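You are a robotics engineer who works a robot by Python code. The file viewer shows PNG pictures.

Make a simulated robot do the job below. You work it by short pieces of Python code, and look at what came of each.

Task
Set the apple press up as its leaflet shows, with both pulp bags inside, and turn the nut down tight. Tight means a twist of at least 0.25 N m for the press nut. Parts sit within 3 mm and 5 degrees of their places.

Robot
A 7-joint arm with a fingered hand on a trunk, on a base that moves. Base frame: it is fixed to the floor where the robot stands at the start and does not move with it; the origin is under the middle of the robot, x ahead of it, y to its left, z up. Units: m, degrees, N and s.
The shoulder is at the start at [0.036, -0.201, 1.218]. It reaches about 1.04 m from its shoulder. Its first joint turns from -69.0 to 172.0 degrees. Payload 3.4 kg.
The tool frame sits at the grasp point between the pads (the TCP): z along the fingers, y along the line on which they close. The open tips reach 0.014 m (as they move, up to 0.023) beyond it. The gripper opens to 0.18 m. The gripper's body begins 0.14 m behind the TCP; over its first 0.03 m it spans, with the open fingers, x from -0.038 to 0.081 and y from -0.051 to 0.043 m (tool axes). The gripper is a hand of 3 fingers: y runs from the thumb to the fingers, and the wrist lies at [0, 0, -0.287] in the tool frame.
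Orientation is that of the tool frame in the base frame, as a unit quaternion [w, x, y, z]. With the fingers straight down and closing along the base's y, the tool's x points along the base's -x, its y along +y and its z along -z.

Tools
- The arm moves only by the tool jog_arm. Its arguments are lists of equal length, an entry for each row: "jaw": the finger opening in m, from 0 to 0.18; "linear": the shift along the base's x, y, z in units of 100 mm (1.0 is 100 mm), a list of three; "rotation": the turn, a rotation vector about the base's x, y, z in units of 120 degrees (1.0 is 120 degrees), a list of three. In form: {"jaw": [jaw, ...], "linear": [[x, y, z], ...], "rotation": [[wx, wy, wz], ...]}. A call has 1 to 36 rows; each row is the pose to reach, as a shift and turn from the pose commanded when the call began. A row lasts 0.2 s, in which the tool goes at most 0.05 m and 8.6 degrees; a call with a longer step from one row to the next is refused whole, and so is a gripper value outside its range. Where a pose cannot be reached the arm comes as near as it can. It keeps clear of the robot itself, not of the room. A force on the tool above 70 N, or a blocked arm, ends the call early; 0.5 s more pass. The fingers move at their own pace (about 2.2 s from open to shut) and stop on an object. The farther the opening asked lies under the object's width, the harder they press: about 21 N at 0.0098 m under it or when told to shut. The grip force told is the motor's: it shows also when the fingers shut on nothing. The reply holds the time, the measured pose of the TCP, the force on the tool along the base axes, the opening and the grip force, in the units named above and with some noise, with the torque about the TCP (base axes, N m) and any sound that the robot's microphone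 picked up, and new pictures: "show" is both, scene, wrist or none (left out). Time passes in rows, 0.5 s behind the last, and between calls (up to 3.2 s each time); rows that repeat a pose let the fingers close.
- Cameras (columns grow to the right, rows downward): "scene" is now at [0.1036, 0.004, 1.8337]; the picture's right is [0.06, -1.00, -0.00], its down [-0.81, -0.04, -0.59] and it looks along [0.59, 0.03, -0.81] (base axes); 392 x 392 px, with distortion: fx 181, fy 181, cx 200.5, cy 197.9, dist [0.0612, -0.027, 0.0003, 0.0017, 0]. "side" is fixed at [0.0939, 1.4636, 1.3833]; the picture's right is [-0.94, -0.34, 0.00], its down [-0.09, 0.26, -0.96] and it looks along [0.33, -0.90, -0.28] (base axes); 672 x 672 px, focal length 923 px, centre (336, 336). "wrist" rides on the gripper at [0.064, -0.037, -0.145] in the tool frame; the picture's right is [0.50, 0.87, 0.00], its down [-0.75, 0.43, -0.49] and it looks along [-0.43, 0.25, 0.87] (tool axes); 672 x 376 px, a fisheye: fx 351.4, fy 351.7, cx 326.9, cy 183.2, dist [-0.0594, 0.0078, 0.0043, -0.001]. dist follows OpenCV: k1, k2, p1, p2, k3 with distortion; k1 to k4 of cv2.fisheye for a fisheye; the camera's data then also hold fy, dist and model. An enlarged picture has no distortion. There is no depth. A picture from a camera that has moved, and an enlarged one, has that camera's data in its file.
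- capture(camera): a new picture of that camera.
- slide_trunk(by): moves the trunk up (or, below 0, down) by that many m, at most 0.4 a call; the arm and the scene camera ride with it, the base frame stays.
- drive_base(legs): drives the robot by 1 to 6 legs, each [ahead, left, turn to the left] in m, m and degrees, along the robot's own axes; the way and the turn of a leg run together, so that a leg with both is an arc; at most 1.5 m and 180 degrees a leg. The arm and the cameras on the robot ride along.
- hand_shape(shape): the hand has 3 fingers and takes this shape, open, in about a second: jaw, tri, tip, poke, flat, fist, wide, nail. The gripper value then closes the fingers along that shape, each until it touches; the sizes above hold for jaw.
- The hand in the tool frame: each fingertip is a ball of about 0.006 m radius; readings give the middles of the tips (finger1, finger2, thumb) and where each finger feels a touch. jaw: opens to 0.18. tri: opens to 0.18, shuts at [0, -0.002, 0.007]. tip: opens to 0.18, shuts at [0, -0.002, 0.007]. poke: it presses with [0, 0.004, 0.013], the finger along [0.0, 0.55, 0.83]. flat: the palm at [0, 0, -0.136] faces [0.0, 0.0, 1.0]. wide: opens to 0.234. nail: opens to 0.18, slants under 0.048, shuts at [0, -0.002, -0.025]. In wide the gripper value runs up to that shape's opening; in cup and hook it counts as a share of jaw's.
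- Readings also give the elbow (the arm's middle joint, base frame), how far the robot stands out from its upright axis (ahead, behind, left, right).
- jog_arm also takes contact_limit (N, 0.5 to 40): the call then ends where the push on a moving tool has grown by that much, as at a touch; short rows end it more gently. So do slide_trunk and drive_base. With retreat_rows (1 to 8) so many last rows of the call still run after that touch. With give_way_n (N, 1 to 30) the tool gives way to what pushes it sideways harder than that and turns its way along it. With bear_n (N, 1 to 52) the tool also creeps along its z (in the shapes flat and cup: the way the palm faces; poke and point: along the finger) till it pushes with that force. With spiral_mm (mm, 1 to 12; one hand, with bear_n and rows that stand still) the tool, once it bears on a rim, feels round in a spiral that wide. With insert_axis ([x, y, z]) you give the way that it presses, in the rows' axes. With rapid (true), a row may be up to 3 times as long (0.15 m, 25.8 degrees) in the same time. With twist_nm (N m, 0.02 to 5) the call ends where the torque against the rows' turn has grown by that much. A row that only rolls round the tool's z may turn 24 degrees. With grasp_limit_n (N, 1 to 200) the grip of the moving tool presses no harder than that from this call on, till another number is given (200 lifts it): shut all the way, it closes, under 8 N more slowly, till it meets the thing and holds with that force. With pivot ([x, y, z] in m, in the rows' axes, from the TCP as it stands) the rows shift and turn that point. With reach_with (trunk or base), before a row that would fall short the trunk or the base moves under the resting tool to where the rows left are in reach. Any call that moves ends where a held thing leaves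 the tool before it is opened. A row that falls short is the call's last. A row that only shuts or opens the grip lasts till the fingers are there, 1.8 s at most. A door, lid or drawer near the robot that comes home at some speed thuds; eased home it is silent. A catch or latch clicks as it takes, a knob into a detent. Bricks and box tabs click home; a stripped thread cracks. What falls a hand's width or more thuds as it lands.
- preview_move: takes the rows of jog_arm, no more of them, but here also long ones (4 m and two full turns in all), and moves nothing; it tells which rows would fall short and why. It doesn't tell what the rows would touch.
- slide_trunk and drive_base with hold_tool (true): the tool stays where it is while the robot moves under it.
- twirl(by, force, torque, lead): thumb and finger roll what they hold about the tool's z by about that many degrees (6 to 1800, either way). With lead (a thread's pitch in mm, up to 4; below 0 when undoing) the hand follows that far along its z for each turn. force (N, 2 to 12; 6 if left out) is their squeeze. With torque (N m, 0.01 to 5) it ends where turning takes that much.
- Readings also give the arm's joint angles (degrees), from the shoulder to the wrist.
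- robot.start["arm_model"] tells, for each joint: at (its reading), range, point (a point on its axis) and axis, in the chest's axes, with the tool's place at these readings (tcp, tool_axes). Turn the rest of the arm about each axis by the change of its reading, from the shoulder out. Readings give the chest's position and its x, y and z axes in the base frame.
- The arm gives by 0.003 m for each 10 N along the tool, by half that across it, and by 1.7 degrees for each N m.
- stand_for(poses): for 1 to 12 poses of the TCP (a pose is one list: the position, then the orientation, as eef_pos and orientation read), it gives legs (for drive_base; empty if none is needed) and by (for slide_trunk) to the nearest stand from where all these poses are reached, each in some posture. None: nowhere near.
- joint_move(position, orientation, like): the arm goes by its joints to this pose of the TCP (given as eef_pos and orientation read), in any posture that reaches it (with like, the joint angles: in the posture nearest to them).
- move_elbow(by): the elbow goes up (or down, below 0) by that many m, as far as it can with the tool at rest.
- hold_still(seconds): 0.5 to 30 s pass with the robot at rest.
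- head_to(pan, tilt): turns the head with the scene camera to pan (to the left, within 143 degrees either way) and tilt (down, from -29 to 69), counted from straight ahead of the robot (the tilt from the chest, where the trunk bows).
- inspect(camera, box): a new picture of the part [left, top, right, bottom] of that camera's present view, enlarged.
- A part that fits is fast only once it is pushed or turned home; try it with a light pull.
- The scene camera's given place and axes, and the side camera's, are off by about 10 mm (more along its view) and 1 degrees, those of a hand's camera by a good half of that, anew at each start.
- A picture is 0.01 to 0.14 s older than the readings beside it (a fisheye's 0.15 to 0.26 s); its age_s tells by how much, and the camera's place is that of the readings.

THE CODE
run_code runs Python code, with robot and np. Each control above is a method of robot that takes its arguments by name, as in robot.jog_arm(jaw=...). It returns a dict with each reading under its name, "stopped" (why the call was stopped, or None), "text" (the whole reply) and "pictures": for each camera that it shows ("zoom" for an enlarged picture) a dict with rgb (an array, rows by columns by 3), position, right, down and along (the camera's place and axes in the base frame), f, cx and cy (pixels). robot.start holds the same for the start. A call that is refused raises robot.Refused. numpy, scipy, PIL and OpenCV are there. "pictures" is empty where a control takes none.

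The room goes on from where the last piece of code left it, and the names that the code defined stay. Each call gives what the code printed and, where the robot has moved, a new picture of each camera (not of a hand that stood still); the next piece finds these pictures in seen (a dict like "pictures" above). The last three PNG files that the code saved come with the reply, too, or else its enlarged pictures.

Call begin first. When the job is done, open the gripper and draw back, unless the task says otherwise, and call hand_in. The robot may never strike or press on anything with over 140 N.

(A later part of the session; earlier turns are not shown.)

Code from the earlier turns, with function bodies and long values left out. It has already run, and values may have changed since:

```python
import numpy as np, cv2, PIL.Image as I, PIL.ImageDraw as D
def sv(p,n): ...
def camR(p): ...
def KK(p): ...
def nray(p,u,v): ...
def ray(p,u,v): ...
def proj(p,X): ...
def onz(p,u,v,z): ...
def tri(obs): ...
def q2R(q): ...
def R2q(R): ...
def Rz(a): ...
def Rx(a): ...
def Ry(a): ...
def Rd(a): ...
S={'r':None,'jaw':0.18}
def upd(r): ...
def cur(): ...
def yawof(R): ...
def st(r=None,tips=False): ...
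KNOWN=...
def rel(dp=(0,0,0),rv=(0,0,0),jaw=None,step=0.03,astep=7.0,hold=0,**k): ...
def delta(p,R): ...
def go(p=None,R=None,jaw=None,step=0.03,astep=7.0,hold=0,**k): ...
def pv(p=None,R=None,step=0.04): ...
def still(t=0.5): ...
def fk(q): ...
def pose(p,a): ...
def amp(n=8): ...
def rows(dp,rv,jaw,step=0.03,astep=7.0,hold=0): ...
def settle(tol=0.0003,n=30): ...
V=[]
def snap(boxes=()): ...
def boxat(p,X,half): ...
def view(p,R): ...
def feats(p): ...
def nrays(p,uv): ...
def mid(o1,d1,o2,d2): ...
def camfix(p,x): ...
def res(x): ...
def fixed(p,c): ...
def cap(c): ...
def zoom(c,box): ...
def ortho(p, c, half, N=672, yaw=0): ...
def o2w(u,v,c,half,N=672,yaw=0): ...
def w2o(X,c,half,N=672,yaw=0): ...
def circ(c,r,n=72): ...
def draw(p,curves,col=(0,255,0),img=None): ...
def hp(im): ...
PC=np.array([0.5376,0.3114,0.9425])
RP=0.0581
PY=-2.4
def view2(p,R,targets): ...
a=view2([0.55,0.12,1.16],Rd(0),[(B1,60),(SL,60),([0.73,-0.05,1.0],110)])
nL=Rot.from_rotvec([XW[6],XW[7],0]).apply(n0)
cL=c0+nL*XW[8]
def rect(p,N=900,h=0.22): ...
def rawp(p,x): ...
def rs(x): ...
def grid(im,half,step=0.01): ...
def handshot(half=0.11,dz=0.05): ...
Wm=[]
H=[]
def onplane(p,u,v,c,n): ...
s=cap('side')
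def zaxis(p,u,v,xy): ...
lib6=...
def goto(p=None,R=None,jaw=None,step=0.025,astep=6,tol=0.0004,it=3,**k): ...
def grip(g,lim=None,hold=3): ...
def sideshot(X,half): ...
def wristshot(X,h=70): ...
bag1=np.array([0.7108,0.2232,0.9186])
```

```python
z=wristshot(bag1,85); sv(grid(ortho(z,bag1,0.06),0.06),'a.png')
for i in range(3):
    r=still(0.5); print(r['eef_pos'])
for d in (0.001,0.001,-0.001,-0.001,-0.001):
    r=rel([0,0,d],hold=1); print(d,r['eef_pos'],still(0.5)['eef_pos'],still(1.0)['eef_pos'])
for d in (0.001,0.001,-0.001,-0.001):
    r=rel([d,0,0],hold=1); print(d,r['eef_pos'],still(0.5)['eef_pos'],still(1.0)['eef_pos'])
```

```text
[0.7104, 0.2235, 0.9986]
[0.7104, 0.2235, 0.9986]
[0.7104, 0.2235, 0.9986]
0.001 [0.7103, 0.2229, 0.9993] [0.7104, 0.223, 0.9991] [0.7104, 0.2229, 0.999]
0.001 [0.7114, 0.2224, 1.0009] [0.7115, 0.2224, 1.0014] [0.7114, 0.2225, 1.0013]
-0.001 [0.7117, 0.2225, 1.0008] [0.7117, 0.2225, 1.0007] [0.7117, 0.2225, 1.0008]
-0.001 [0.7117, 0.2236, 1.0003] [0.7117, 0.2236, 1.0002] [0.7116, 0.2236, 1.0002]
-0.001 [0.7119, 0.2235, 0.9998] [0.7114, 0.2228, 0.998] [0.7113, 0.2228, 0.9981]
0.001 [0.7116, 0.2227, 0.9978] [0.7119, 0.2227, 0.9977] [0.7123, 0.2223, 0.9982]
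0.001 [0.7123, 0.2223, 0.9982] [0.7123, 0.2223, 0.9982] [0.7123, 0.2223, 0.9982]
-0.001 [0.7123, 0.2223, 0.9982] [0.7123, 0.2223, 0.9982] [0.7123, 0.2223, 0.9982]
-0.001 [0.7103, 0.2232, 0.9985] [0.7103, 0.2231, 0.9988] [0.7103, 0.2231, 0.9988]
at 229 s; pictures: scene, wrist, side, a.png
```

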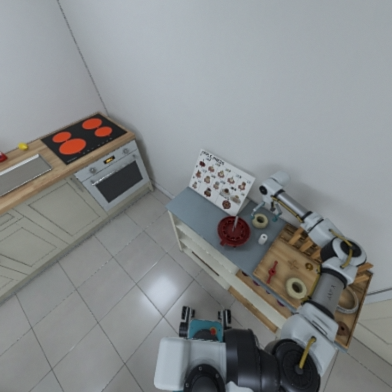

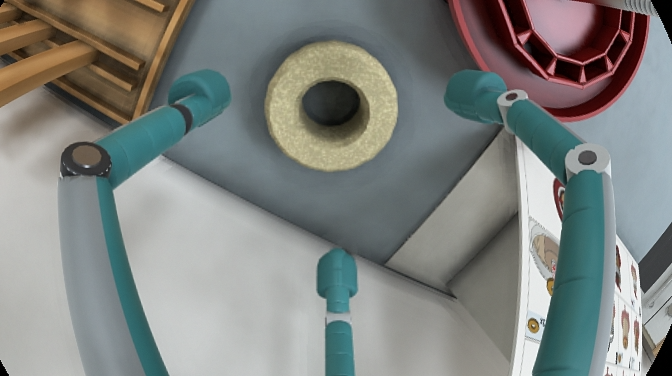

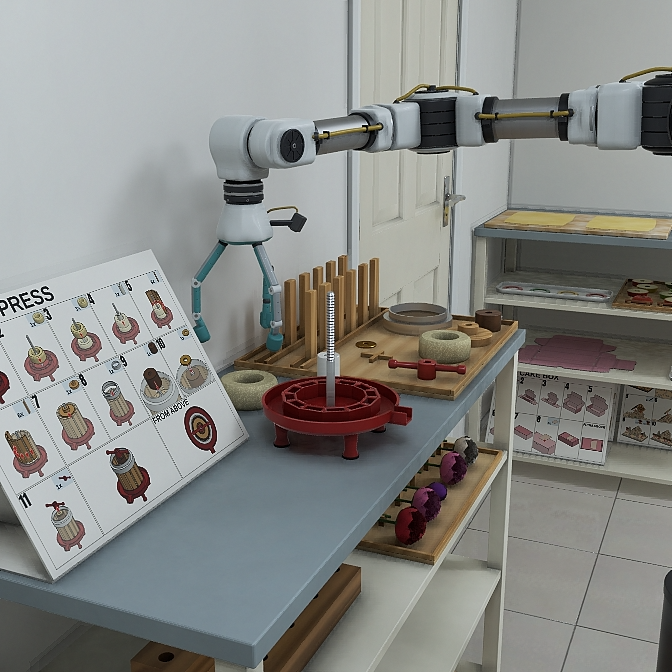

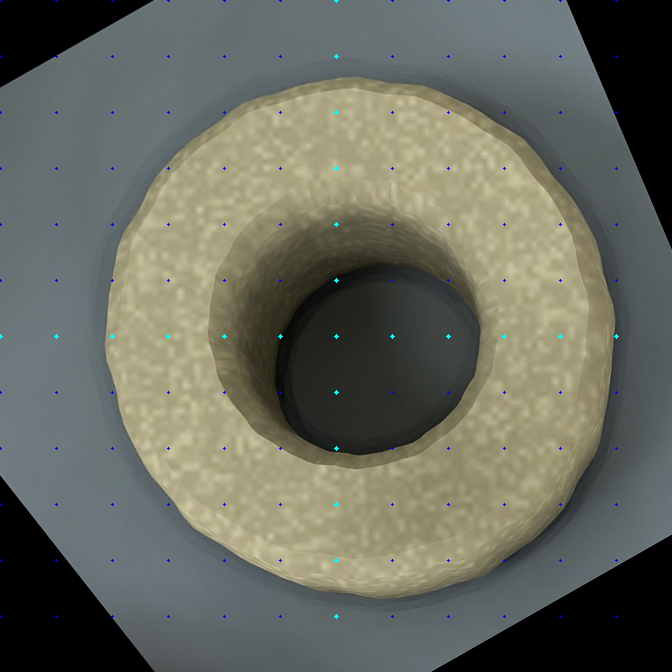

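```python
bag1=np.array([0.7122,0.2212,0.9186])
go([bag1[0],bag1[1],0.945],Rd(0),step=0.02)
r=go([bag1[0],bag1[1],0.9145],Rd(0),step=0.005,contact_limit=4); r=still(); st()
z=wristshot(bag1,140); sv(grid(ortho(z,bag1,0.07),0.07),'a.png')
r=grip(0.07,lim=10); r=still(); st(tips=True); print(r['text'])
sv(sideshot(bag1,0.08),'b.png')
```

```text
t 233.2 pos [0.712, 0.2222, 0.9337] yaw 0.2 z [ 0.002  0.002 -1.   ] F [-0.1, -0.1, 0.1] T [0.01, -0.01, 0.01] gap 0.1144 gf 0.0 stop None
   q [83.0, 42.8, -92.7, 78.9, 85.7, -81.3, -19.0] {'mean force': [-0.33, -0.15, -0.04]}
t 235.9 pos [0.7119, 0.2222, 0.9338] yaw 0.2 z [ 0.002  0.    -1.   ] F [0.4, -0.3, 0.2] T [-0.02, 0.01, -0.01] gap 0.0702 gf 0.0 stop None
   q [83.0, 42.8, -92.7, 78.9, 85.7, -81.3, -19.0] {'mean force': [0.01, 0.12, 0.76], 'touch': [None, None, [0.0, -0.0444, 0.0136]]}
   tips [[0.0353, 0.0209, 0.0064], [-0.0356, 0.0196, 0.0072], [0.0002, -0.0417, 0.0068]]
clock: 235.9
eef_pos: [0.7119, 0.2222, 0.9338]
orientation: [0.001, -0.002, 1.0, 0.0]
contact_force: [0.4, -0.3, 0.2]
mean force: [0.01, 0.12, 0.76]
torque: [-0.02, 0.01, -0.01]
finger_gap: 0.0702
grasp_force: 0.0
shape: jaw
fingertips: [[0.0353, 0.0209, 0.0064], [-0.0356, 0.0196, 0.0072], [0.0002, -0.0417, 0.0068]]
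touch: [-, -, [0.0, -0.0444, 0.0136]]
joint angles: [83.0, 42.8, -92.7, 78.9, 85.7, -81.3, -19.0]
elbow: [0.4955, -0.075, 1.2811]
trunk travel left (down, up): [-0.427, 0.115]
robot x, y, heading: [-0.0158, 0.103, 34.5]
stands out: [0.75, 0.287, 0.27, 0.518]
chest position: [-0.0085, 0.1, 1.3208]
chest axes: [[0.8234, 0.5674, -0.0116], [-0.5674, 0.8235, 0.0046], [0.0121, 0.0028, 0.9999]]
head pan, tilt: [3.2, 53.9]
at 236 s; pictures: scene, wrist, side, a.png, b.png
```

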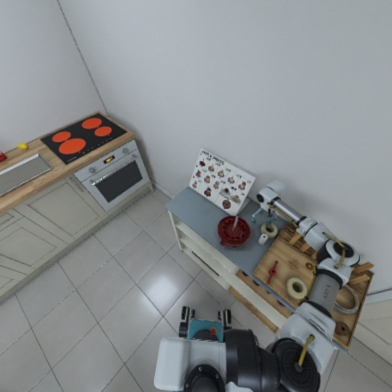

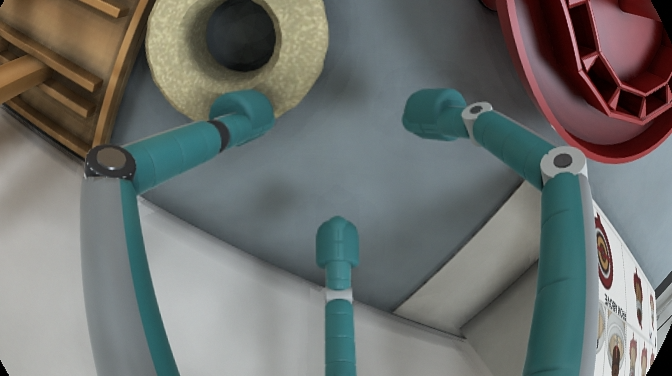

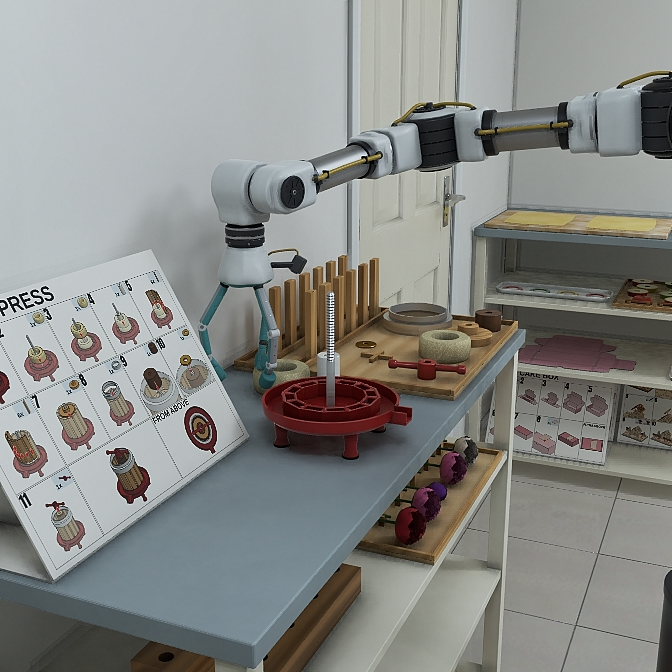

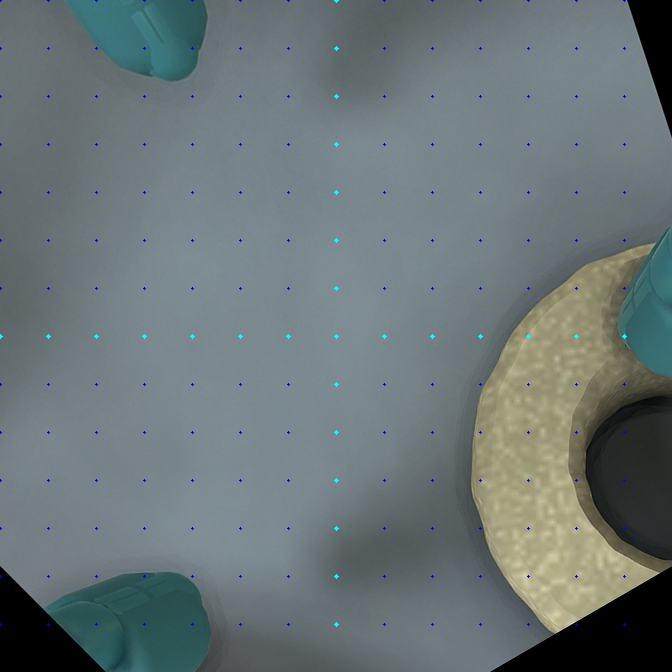

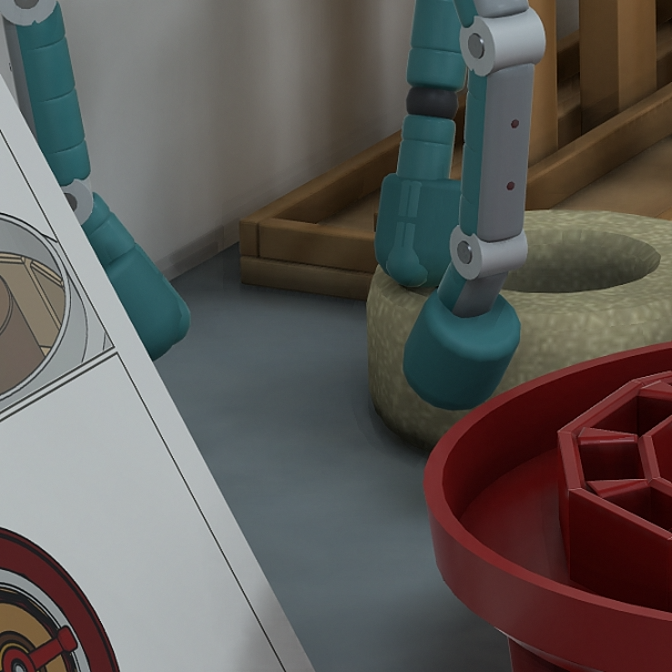

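```python
rel([0,0,0.03],step=0.008); go([0.69,0.17,1.02],Rd(0),jaw=0.115,step=0.02); settle(); st()
z=wristshot([0.686,0.148,0.9186],120); c=[0.67,0.15,0.9186]; sv(grid(ortho(z,c,0.1),0.1),'a.png')
sv(zoom('side',[215,245,395,425]),'b.png')
```

```text
t 240.3 pos [0.6908, 0.1699, 1.0222] yaw -0.3 z [ 0.     0.002 -1.   ] F [-0.1, -0.1, -0.4] T [0.01, 0.02, 0.03] gap 0.1134 gf 0.1 stop None
   q [88.7, 52.8, -88.8, 92.1, 88.6, -89.9, -15.9] {'mean force': [0.1, 0.05, 0.12]}
at 240 s; pictures: scene, wrist, side, a.png, b.png
```

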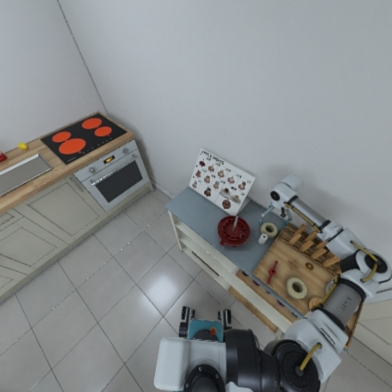

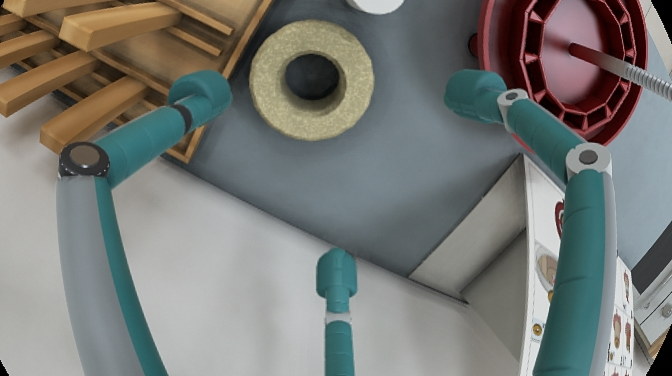

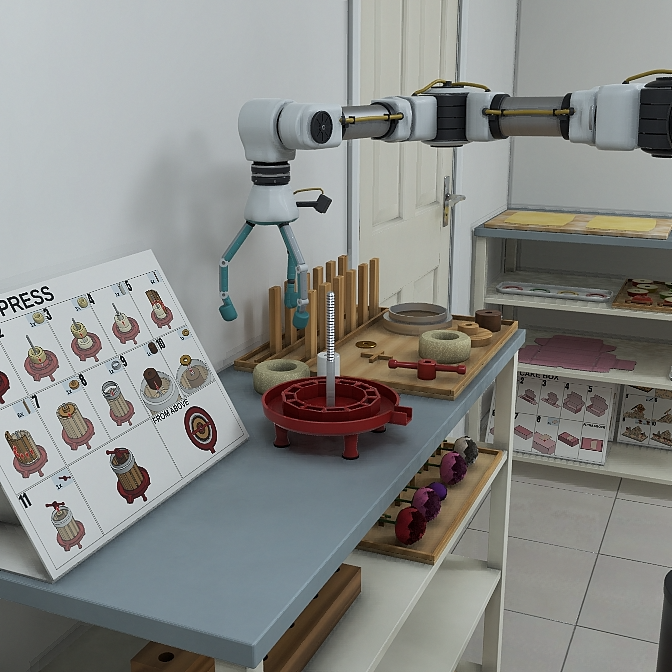

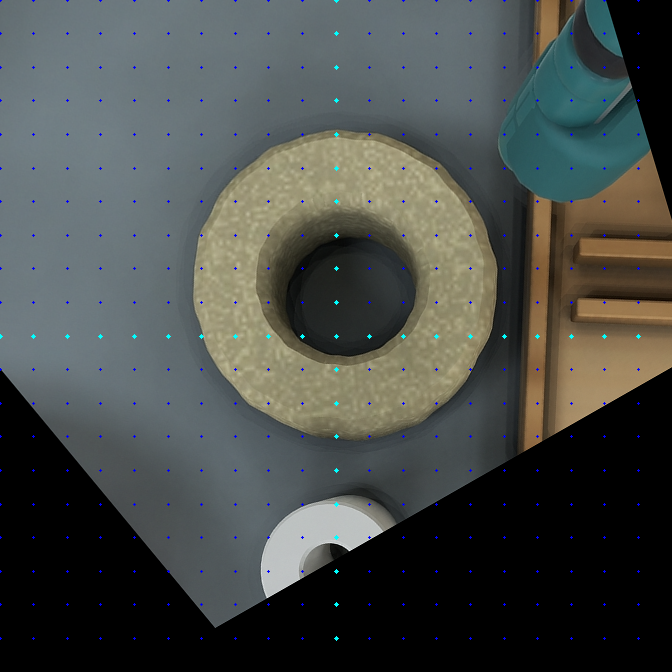

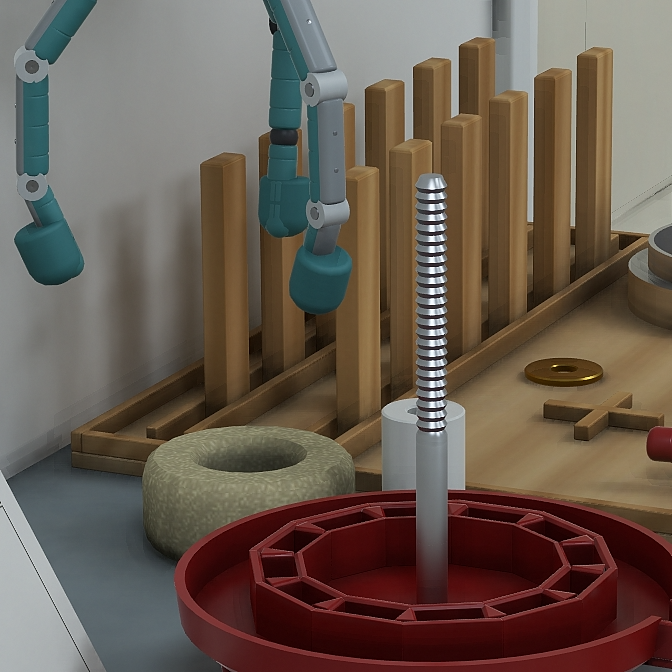

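```python
def upd(r):
    if 'eef_pos' in r: S['r']=r
    if r.get('stopped'): print('  [stopped]',r['stopped'],r.get('eef_pos'))
    ex={k:v for k,v in r.items() if k not in KNOWN+['mean force','touch']}
    if ex: print('  [extra]',ex)
    return r
bag1=np.array([0.6857,0.148,0.9186])
goto([bag1[0],bag1[1],0.955],Rd(-30),jaw=0.11,tol=0.001,it=1); sv(grid(ortho(wristshot(bag1,150),bag1,0.08),0.08),'a.png')
r=go([bag1[0],bag1[1],0.9165],Rd(-30),step=0.005,contact_limit=4); r=still(); st()
sv(grid(ortho(wristshot(bag1,170),bag1,0.08),0.08),'b.png')
```

```text
[extra] {"joints allow a turn about the tool's z of": [160.0, -180.0]}
  [extra] {"joints allow a turn about the tool's z of": [160.0, -180.0]}
  [extra] {"joints allow a turn about the tool's z of": [160.0, -180.0]}
t 247.7 pos [0.6841, 0.1464, 0.9165] yaw -30.3 z [ 0.003  0.003 -1.   ] F [-0.5, 0.1, 0.2] T [0.0, 0.02, 0.0] gap 0.1088 gf 0.0 stop None
   q [80.0, 54.8, -92.4, 92.9, 82.9, -79.2, 13.7] {'mean force': [-0.41, 0.15, 0.29]}
at 248 s; pictures: scene, wrist, side, a.png, b.png
```

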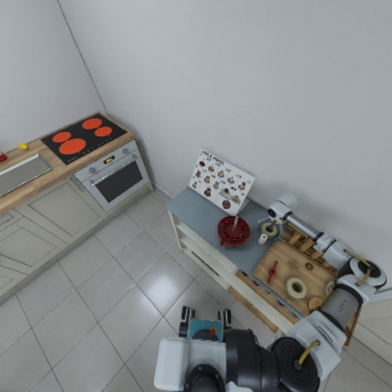

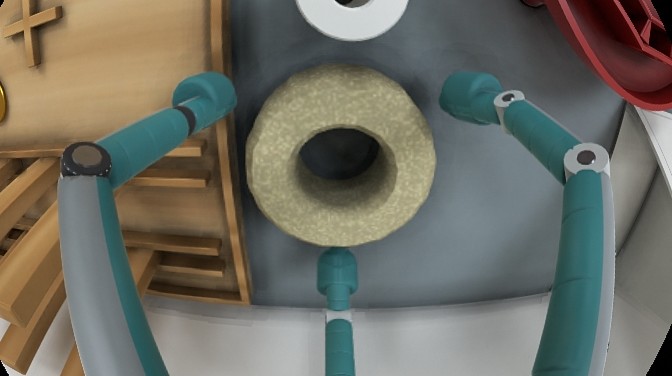

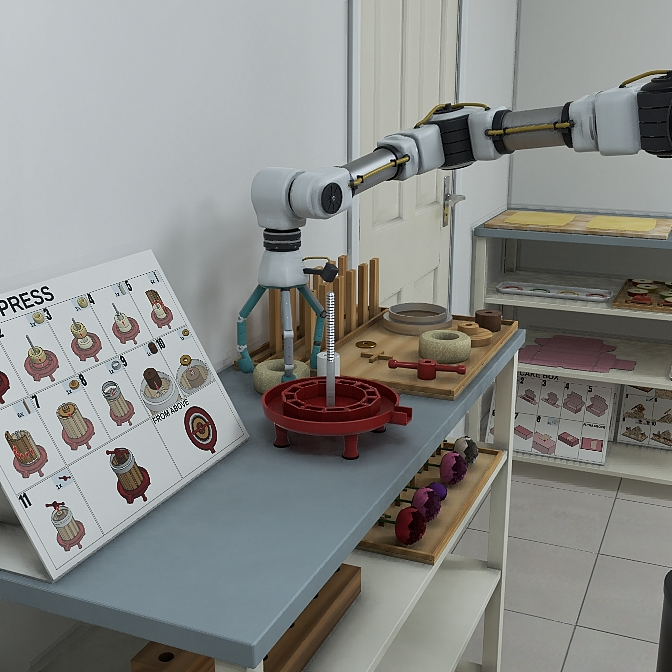

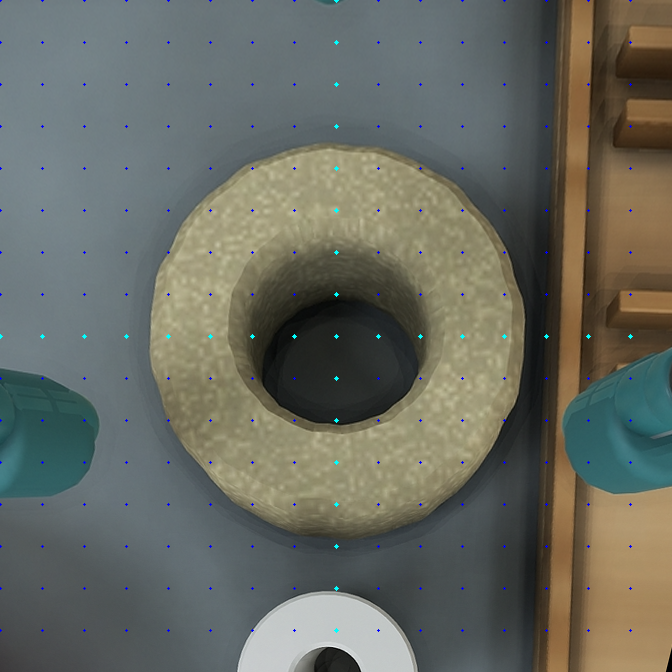

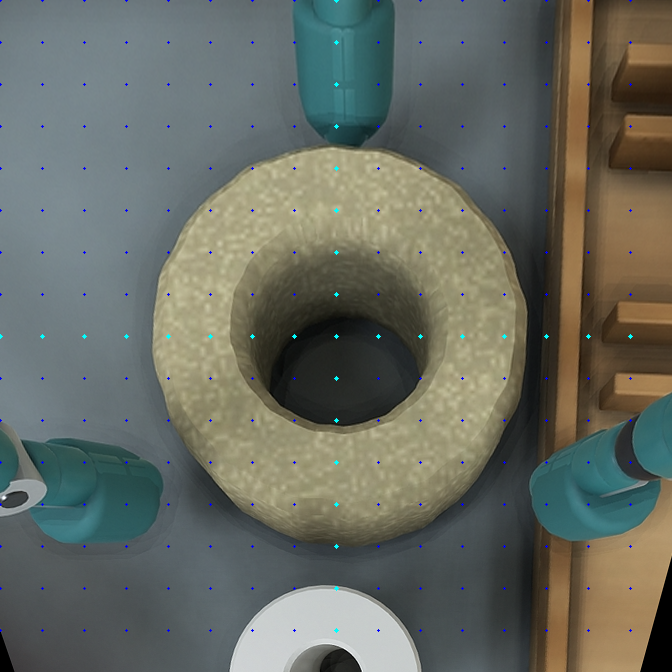

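```python
KNOWN.append("joints allow a turn about the tool's z of")
rel([0.001,0.001,-0.001]); r=grip(0.07,lim=12); r=still(); st(tips=True)
rel([0,0,0.02],step=0.005); rel([0,0,0.05],step=0.015); r=still(1); st(tips=True)
p,R=cur(); sv(sideshot(p,0.09),'a.png')
```

```text
t 250.3 pos [0.6859, 0.1485, 0.9153] yaw -30.3 z [ 0.003  0.003 -1.   ] F [0.3, -1.2, 0.3] T [-0.01, 0.04, 0.02] gap 0.0855 gf 12.2 stop None
   q [79.9, 54.5, -92.4, 92.3, 83.0, -79.2, 13.5] {'mean force': [0.85, -0.22, -0.24], 'touch': [[0.0404, 0.0231, 0.0072], [-0.0409, 0.0231, 0.0069], [-0.001, -0.0436, 0.0066]]}
   tips [[0.0431, 0.0255, 0.0072], [-0.0438, 0.0265, 0.0068], [-0.0001, -0.0474, 0.0072]]
t 254.6 pos [0.6865, 0.1461, 0.9862] yaw -30.1 z [-0.006 -0.    -1.   ] F [0.2, 0.3, -1.9] T [-0.02, -0.03, -0.02] gap 0.0854 gf 12.4 stop None
   q [86.1, 55.7, -90.6, 94.4, 87.2, -86.2, 13.6] {'mean force': [-0.06, 0.17, -1.76], 'touch': [[0.0394, 0.0235, 0.0067], [-0.041, 0.0251, 0.0072], [-0.0008, -0.0446, 0.0071]]}
   tips [[0.0431, 0.0255, 0.0072], [-0.0438, 0.0265, 0.0068], [-0.0001, -0.0474, 0.0072]]
at 255 s; pictures: scene, wrist, side, a.png
```

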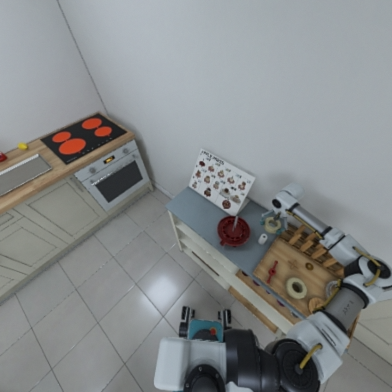

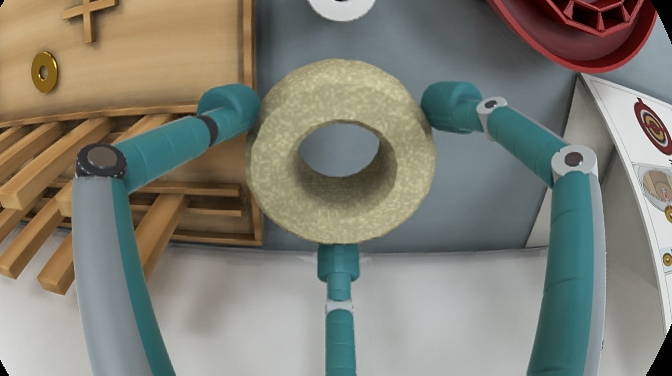

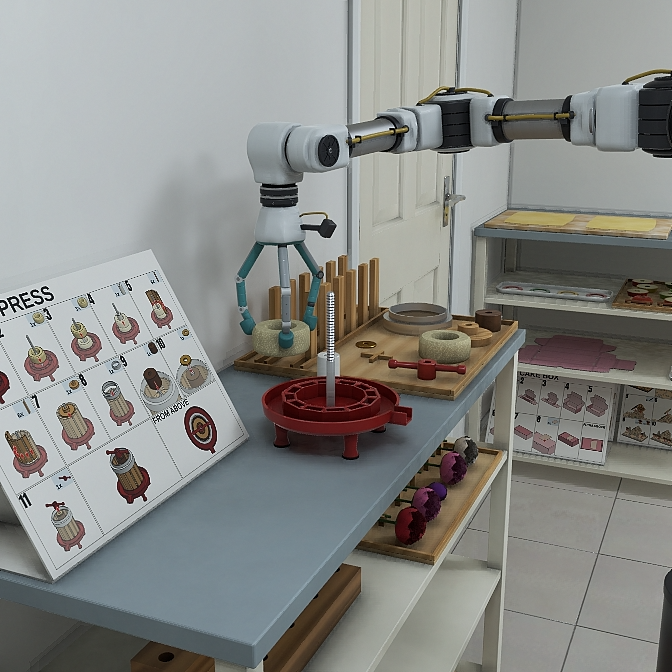

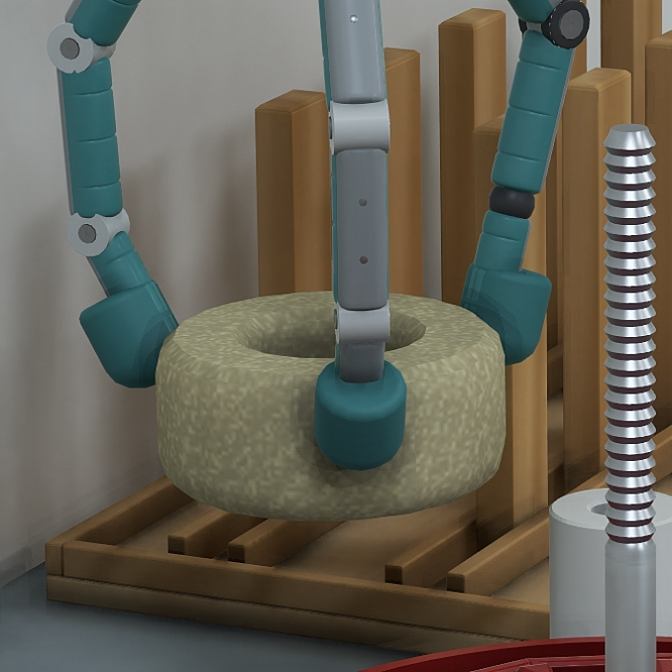

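```python
go([0.68,0.155,1.16],Rd(-30),step=0.02)
tg=PC[:2]-np.array([0.001,0.002])
goto([tg[0],tg[1],1.15],Rd(-30),step=0.02,tol=0.001,it=1); st(tips=True)
p,R=cur(); c=[PC[0],PC[1],p[2]+0.003]
sv(grid(ortho(wristshot(c,170),c,0.06),0.06),'a.png'); sv(sideshot([PC[0],PC[1],1.11],0.09),'b.png')
```

```text
t 263.6 pos [0.5349, 0.3099, 1.1504] yaw -29.9 z [ 0.005 -0.003 -1.   ] F [0.2, 0.2, -1.4] T [0.01, 0.0, 0.01] gap 0.0854 gf 12.2 stop None
   q [94.7, 38.8, -81.0, 104.8, 95.8, -100.9, 41.2] {'mean force': [0.4, 0.23, -2.13], 'touch': [[0.0403, 0.0229, 0.007], [-0.041, 0.025, 0.0076], [-0.0003, -0.0438, 0.0072]]}
   tips [[0.0431, 0.0255, 0.0072], [-0.0438, 0.0265, 0.0068], [-0.0001, -0.0474, 0.0072]]
at 264 s; pictures: scene, wrist, side, a.png, b.png
```

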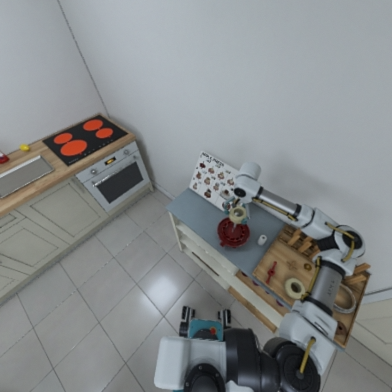

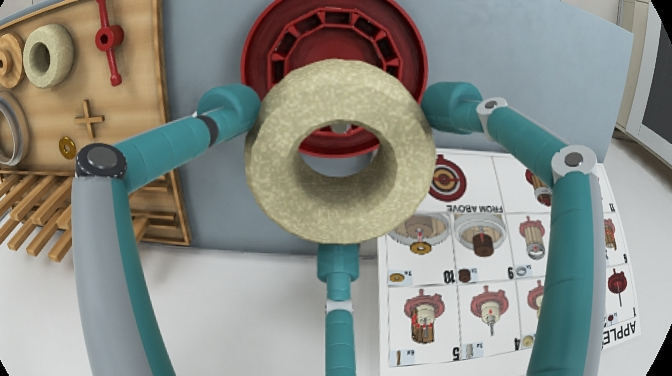

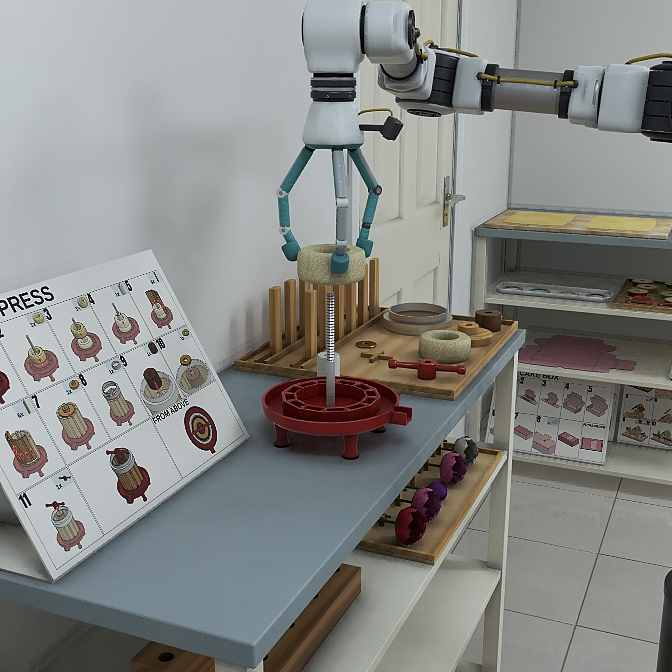

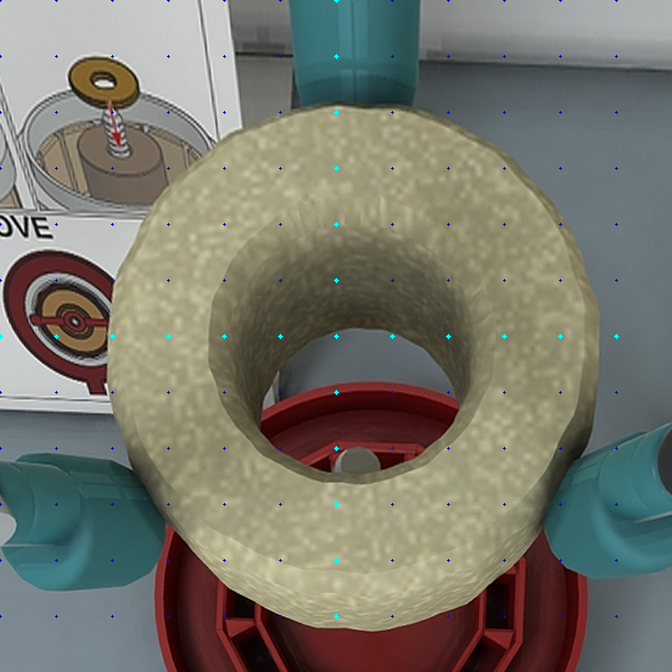

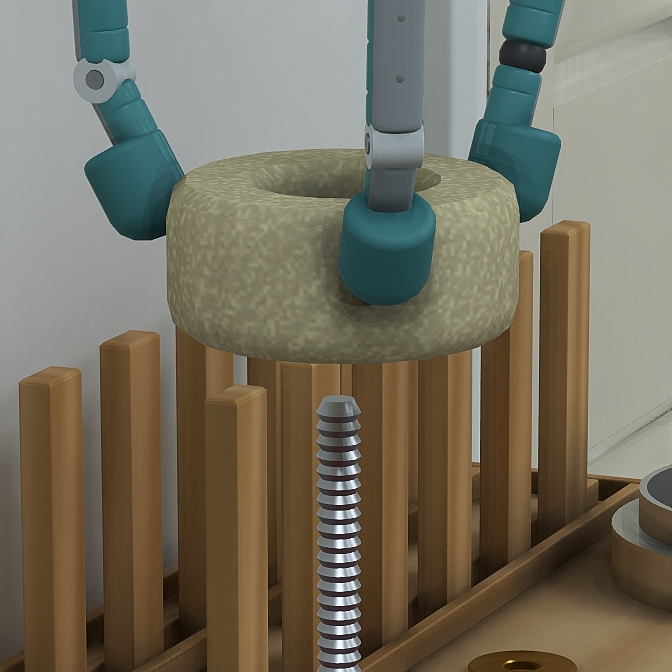

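```python
r=go([tg[0]+0.0005,tg[1]+0.001,1.0],Rd(-30),step=0.008,contact_limit=4); settle(); st()
p,R=cur(); c=[PC[0],PC[1],p[2]+0.003]; z=wristshot(c,185)
def pockets():
    out=[]
    for k in range(12):
        out.append(pocket(k)[1])
    return out
def pocket(k):
    a=PY+30*k; Rm=Rz(a); c=PC+Rm@np.array([RP,0,0])
    return c,c+np.array([[1,1,0],[1,-1,0],[-1,-1,0],[-1,1,0],[1,1,0]])*np.array([0.00625,0.0122,0])@Rm.T
sv(grid(ortho(z,c,0.06),0.06),'a.png'); sv(draw(z,pockets()+[[[PC[0],PC[1],1.0933]]]),'b.png')
s=sideshot([PC[0],PC[1],0.98],0.11); sv(draw(s,pockets()+[circ([PC[0],PC[1],p[2]-0.017],0.044)]),'c.png')
```

```text
t 270.7 pos [0.5371, 0.3095, 0.9971] yaw -30.3 z [-0.002  0.001 -1.   ] F [-0.1, 0.1, -1.7] T [-0.01, 0.0, 0.0] gap 0.0851 gf 11.7 stop None
   q [81.6, 39.7, -87.2, 105.5, 82.6, -89.2, 40.5] {'mean force': [-0.08, 0.04, -2.36], 'touch': [[0.0403, 0.023, 0.0073], [-0.0411, 0.0252, 0.0079], [-0.0001, -0.0443, 0.0066]]}
at 271 s; pictures: scene, wrist, side, a.png, b.png, c.png
```

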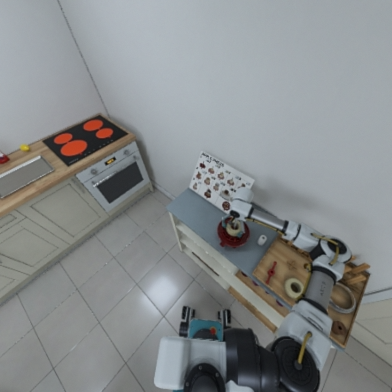

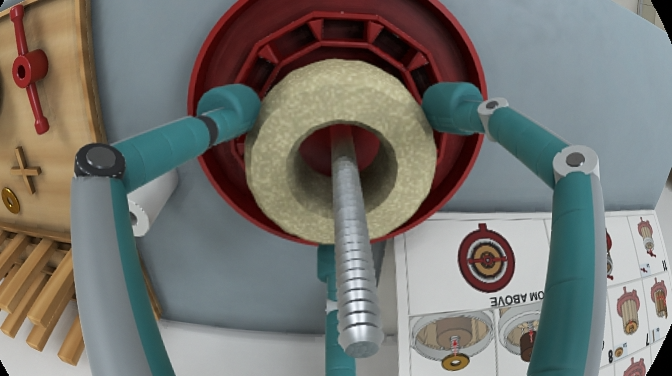

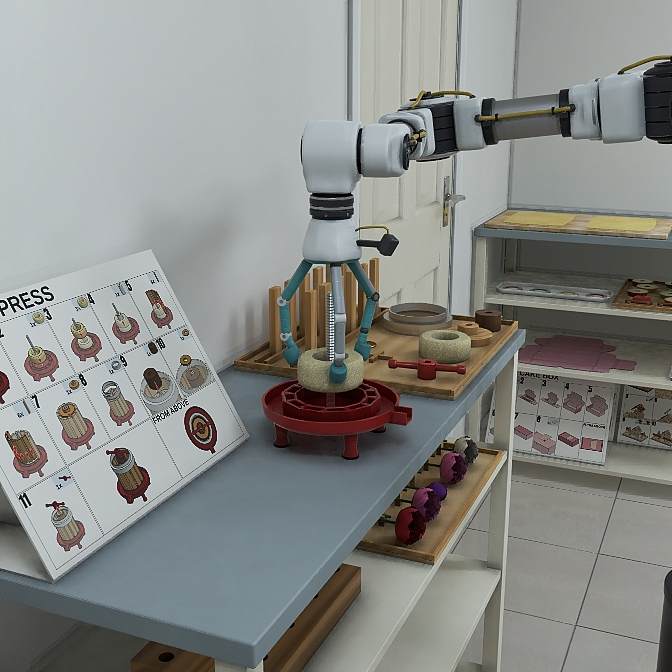

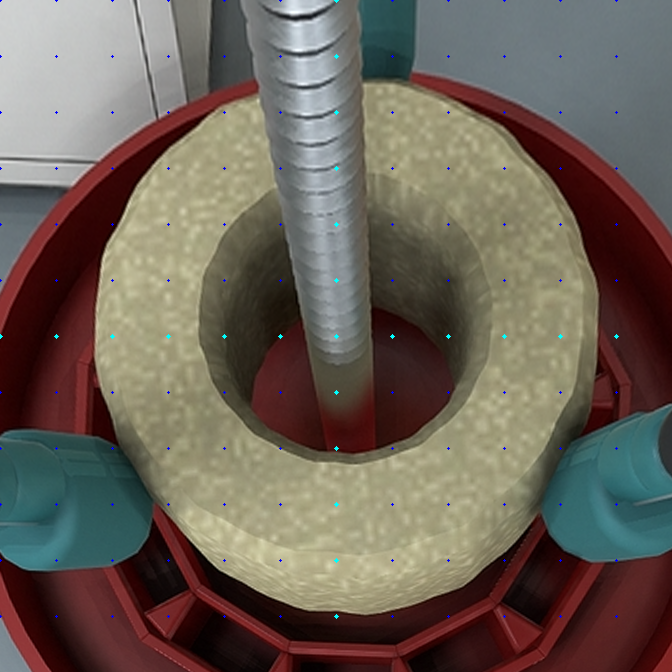

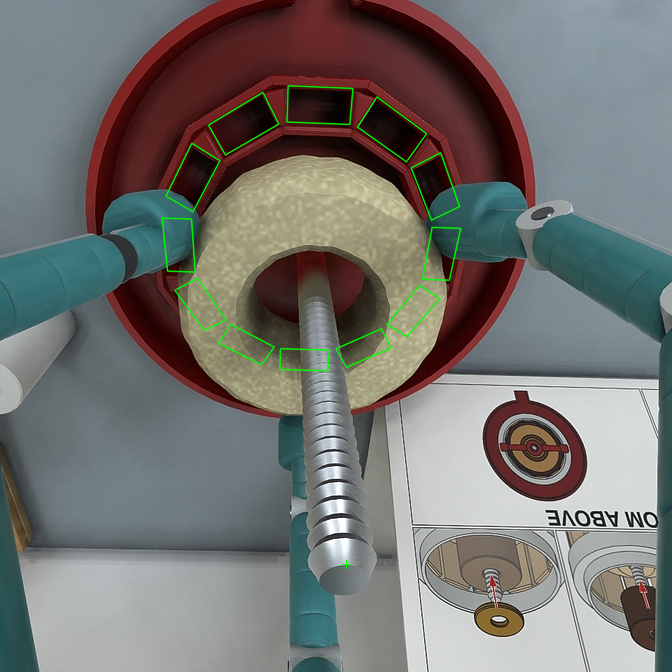

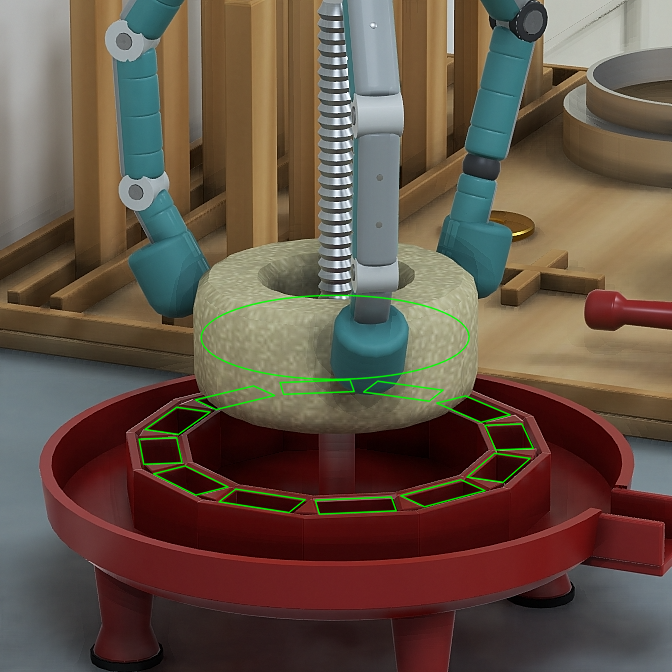

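```python
print(z['position'],z['raw'][0]); r=still(1.0); st()
w=cap('wrist'); print(w['raw'][0])
p,R=cur(); c=[PC[0],PC[1],p[2]+0.003]; sv(grid(ortho(wristshot(c,185),c,0.06),0.06),'a.png')
```

```text
[0.4639 0.3025 1.1429] [0.4641 0.3087 1.1448]
t 271.7 pos [0.5371, 0.3094, 0.9972] yaw -30.3 z [-0.002  0.001 -1.   ] F [0.3, 1.2, -2.2] T [-0.03, 0.04, 0.01] gap 0.0851 gf 11.9 stop None
   q [81.6, 39.7, -87.2, 105.5, 82.6, -89.2, 40.5] {'mean force': [0.02, -0.1, -1.63], 'touch': [[0.0394, 0.023, 0.0072], [-0.0405, 0.0254, 0.0072], [0.0, -0.0438, 0.0073]]}
[0.4641 0.3087 1.1449]
at 272 s; pictures: scene, wrist, side, a.png
```

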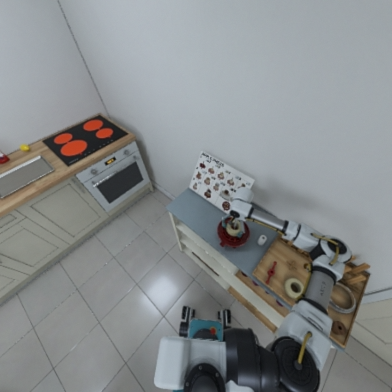

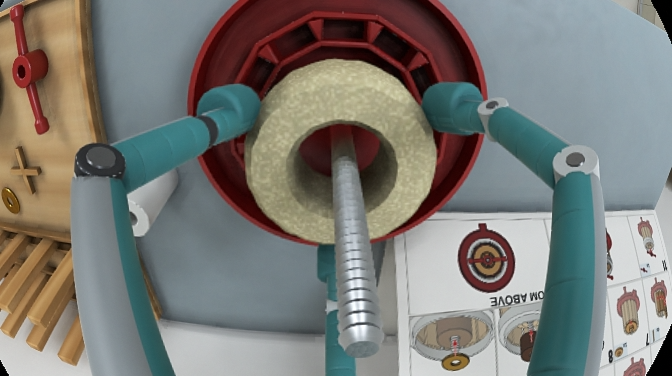

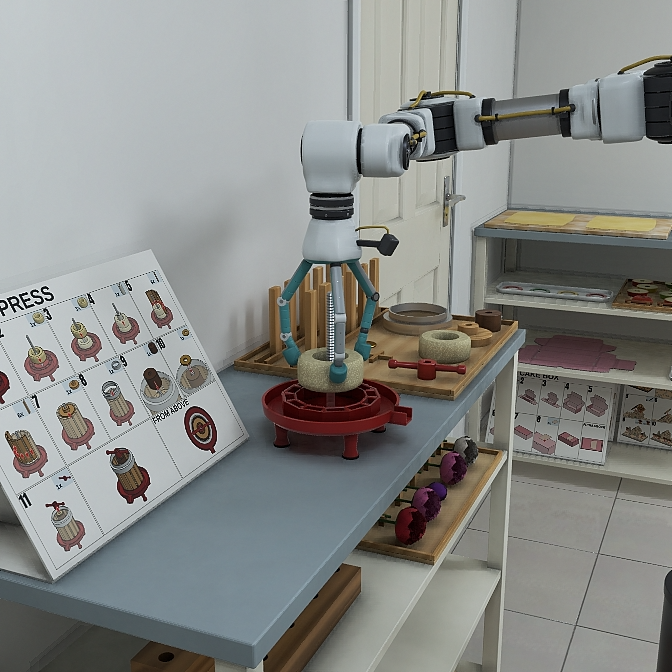

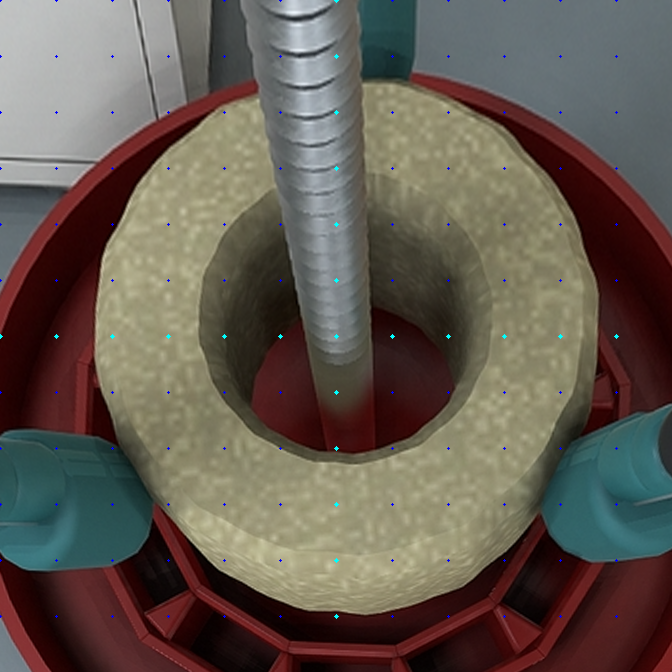

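```python
for v in V+[dict(p=p,R=R,w=w)]:
    o,Rc=v['w']['raw']; print(v['p'],(v['R'].T@(o-v['p'])*1000).round(1),(o-v['p']-v['R']@np.array([0.064,-0.037,-0.145])).round(4)*1000,(v['R'].T@Rc)[:,2])
r=robot.capture(camera='wrist'); print(r.keys(), r['text'])
```

```text
[0.4483 0.3107 1.222 ] [  63.8  -38.  -144.9] [ 0.2 -1.  -0.1] [-0.4256  0.2453  0.871 ]
[0.5205 0.4181 1.1984] [  64.6  -37.  -145.4] [-0.6  0.   0.4] [-0.4255  0.2485  0.8702]
[0.539  0.3612 1.2013] [  62.2  -37.2 -144.4] [ 1.3  1.2 -0.6] [-0.427   0.2476  0.8697]
[0.5511 0.3606 1.1984] [  65.   -35.5 -145.5] [-1.3 -1.2  0.5] [-0.427   0.2461  0.8701]
[0.5585 0.3997 1.2003] [  64.3  -37.2 -144.5] [ 0.4  0.  -0.5] [-0.4277  0.2455  0.8699]
[0.5011 0.3595 1.2008] [  65.3  -37.5 -145.6] [ 0.1 -1.4  0.6] [-0.4268  0.2459  0.8703]
[0.479  0.3601 1.1987] [  63.4  -38.2 -145.1] [ 0.6 -1.2 -0. ] [-0.4261  0.2467  0.8704]
[0.502  0.4003 1.2018] [  65.6  -38.3 -145. ] [-1.6 -1.2 -0.3] [-0.4273  0.2482  0.8694]
[0.498  0.4209 1.1988] [  61.9  -37.6 -144.9] [ 0.9 -1.9 -0.1] [-0.4264  0.2479  0.8699]
[0.5008 0.4487 1.1996] [  62.   -39.  -146.3] [-2.3 -1.6  1.3] [-0.4246  0.2459  0.8714]
[0.5189 0.4209 1.1998] [  63.   -37.1 -146.1] [ 0.7 -0.5  1.3] [-0.4281  0.2455  0.8698]
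[0.502  0.3596 1.2005] [  66.1  -37.8 -145.4] [-2.1 -0.8 -0. ] [-0.4261  0.2447  0.871 ]
[0.4682 0.2793 1.1599] [  63.9  -37.7 -145.4] [ 0.1 -0.7  0.4] [-0.4261  0.247   0.8703]
[0.5504 0.1207 1.1598] [  64.8  -37.9 -145.7] [-0.8 -0.9  0.7] [-0.4271  0.2492  0.8692]
[ 0.5506 -0.1008  1.1799] [  64.   -37.8 -146.6] [-0.4 -0.7  1.6] [-0.4268  0.2457  0.8703]
[ 0.4209 -0.1992  1.1614] [  64.8  -37.9 -144.8] [-1.2 -0.3 -0.2] [-0.4248  0.2462  0.8712]
[0.5371 0.3094 0.9972] [  63.   -37.5 -147.6] [ 0.6 -0.9  2.6] [-0.4272  0.2464  0.8699]
dict_keys(['stopped', 'text', 'taken', 'pictures']) taken
at 272 s; pictures: none, as the robot has not moved
```

```python
Rtc=np.mean([v['R'].T@v['w']['raw'][1] for v in V],0); u,_,vt=np.linalg.svd(Rtc); Rtc=u@vt; print(Rtc)
al=np.arctan2(np.hypot(Rtc[0,2],Rtc[1,2]),Rtc[2,2]); print(np.degrees(al))
rt=np.array([0.5,np.sqrt(.75),0]); alg=np.array([-np.sqrt(.75)*np.sin(al),0.5*np.sin(al),np.cos(al)]); Rtc=np.array([rt,np.cross(alg,rt),alg]).T
otc=np.array([0.0641,-0.037,-0.1453])
def toolof(w):
    o,Rc=w['raw']; R=Rc@Rtc.T; return o-R@otc,R
def cur():
    S['w']=cap('wrist'); return toolof(S['w'])
def st(r=None,tips=False):
    r=r or S['r']; p,R=cur()
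    print('t',r['clock'],'pos',p.round(4),'yaw %.1f'%yawof(R),'z',R[:,2].round(3),'F',r.get('mean force',r['contact_force']),'T',r['torque'],'gap',r['finger_gap'],'gf',r['grasp_force'],'q',r['joint angles'])
    if tips: print('   tips',r['fingertips'],'touch',r.get('touch'))
st()
for d in ([0.001,0,0],[-0.001,0,0],[-0.001,0,0],[0,0.001,0],[0,0,-0.001],[0,0,-0.001]):
    rel(d,hold=1); still(); p,R=cur(); print(d,p,S['r']['eef_pos'])
p,R=cur(); c=[PC[0],PC[1],p[2]+0.003]; sv(grid(ortho(wristshot(c,185),c,0.06),0.06),'a.png')
```

```text
[[ 0.5001 -0.7537 -0.4264]
 [ 0.866   0.435   0.2466]
 [-0.0004 -0.4926  0.8702]]
29.512362857935223
t 271.7 pos [0.5379 0.3084 0.9995] yaw -30.3 z [-0.001  0.    -1.   ] F [0.02, -0.1, -1.63] T [-0.03, 0.04, 0.01] gap 0.0851 gf 11.9 q [81.6, 39.7, -87.2, 105.5, 82.6, -89.2, 40.5]
[0.001, 0, 0] [0.5376 0.3093 0.9993] [0.5377, 0.3098, 0.9982]
[-0.001, 0, 0] [0.5367 0.3089 0.9982] [0.5374, 0.3109, 0.9987]
[-0.001, 0, 0] [0.536  0.3084 0.9989] [0.5354, 0.3106, 0.9995]
[0, 0.001, 0] [0.5346 0.3104 0.9988] [0.5366, 0.311, 0.9993]
[0, 0, -0.001] [0.5367 0.311  0.9984] [0.5371, 0.3115, 0.9983]
[0, 0, -0.001] [0.5352 0.3109 0.9981] [0.5356, 0.3104, 0.9976]
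at 278 s; pictures: scene, wrist, side, a.png
```

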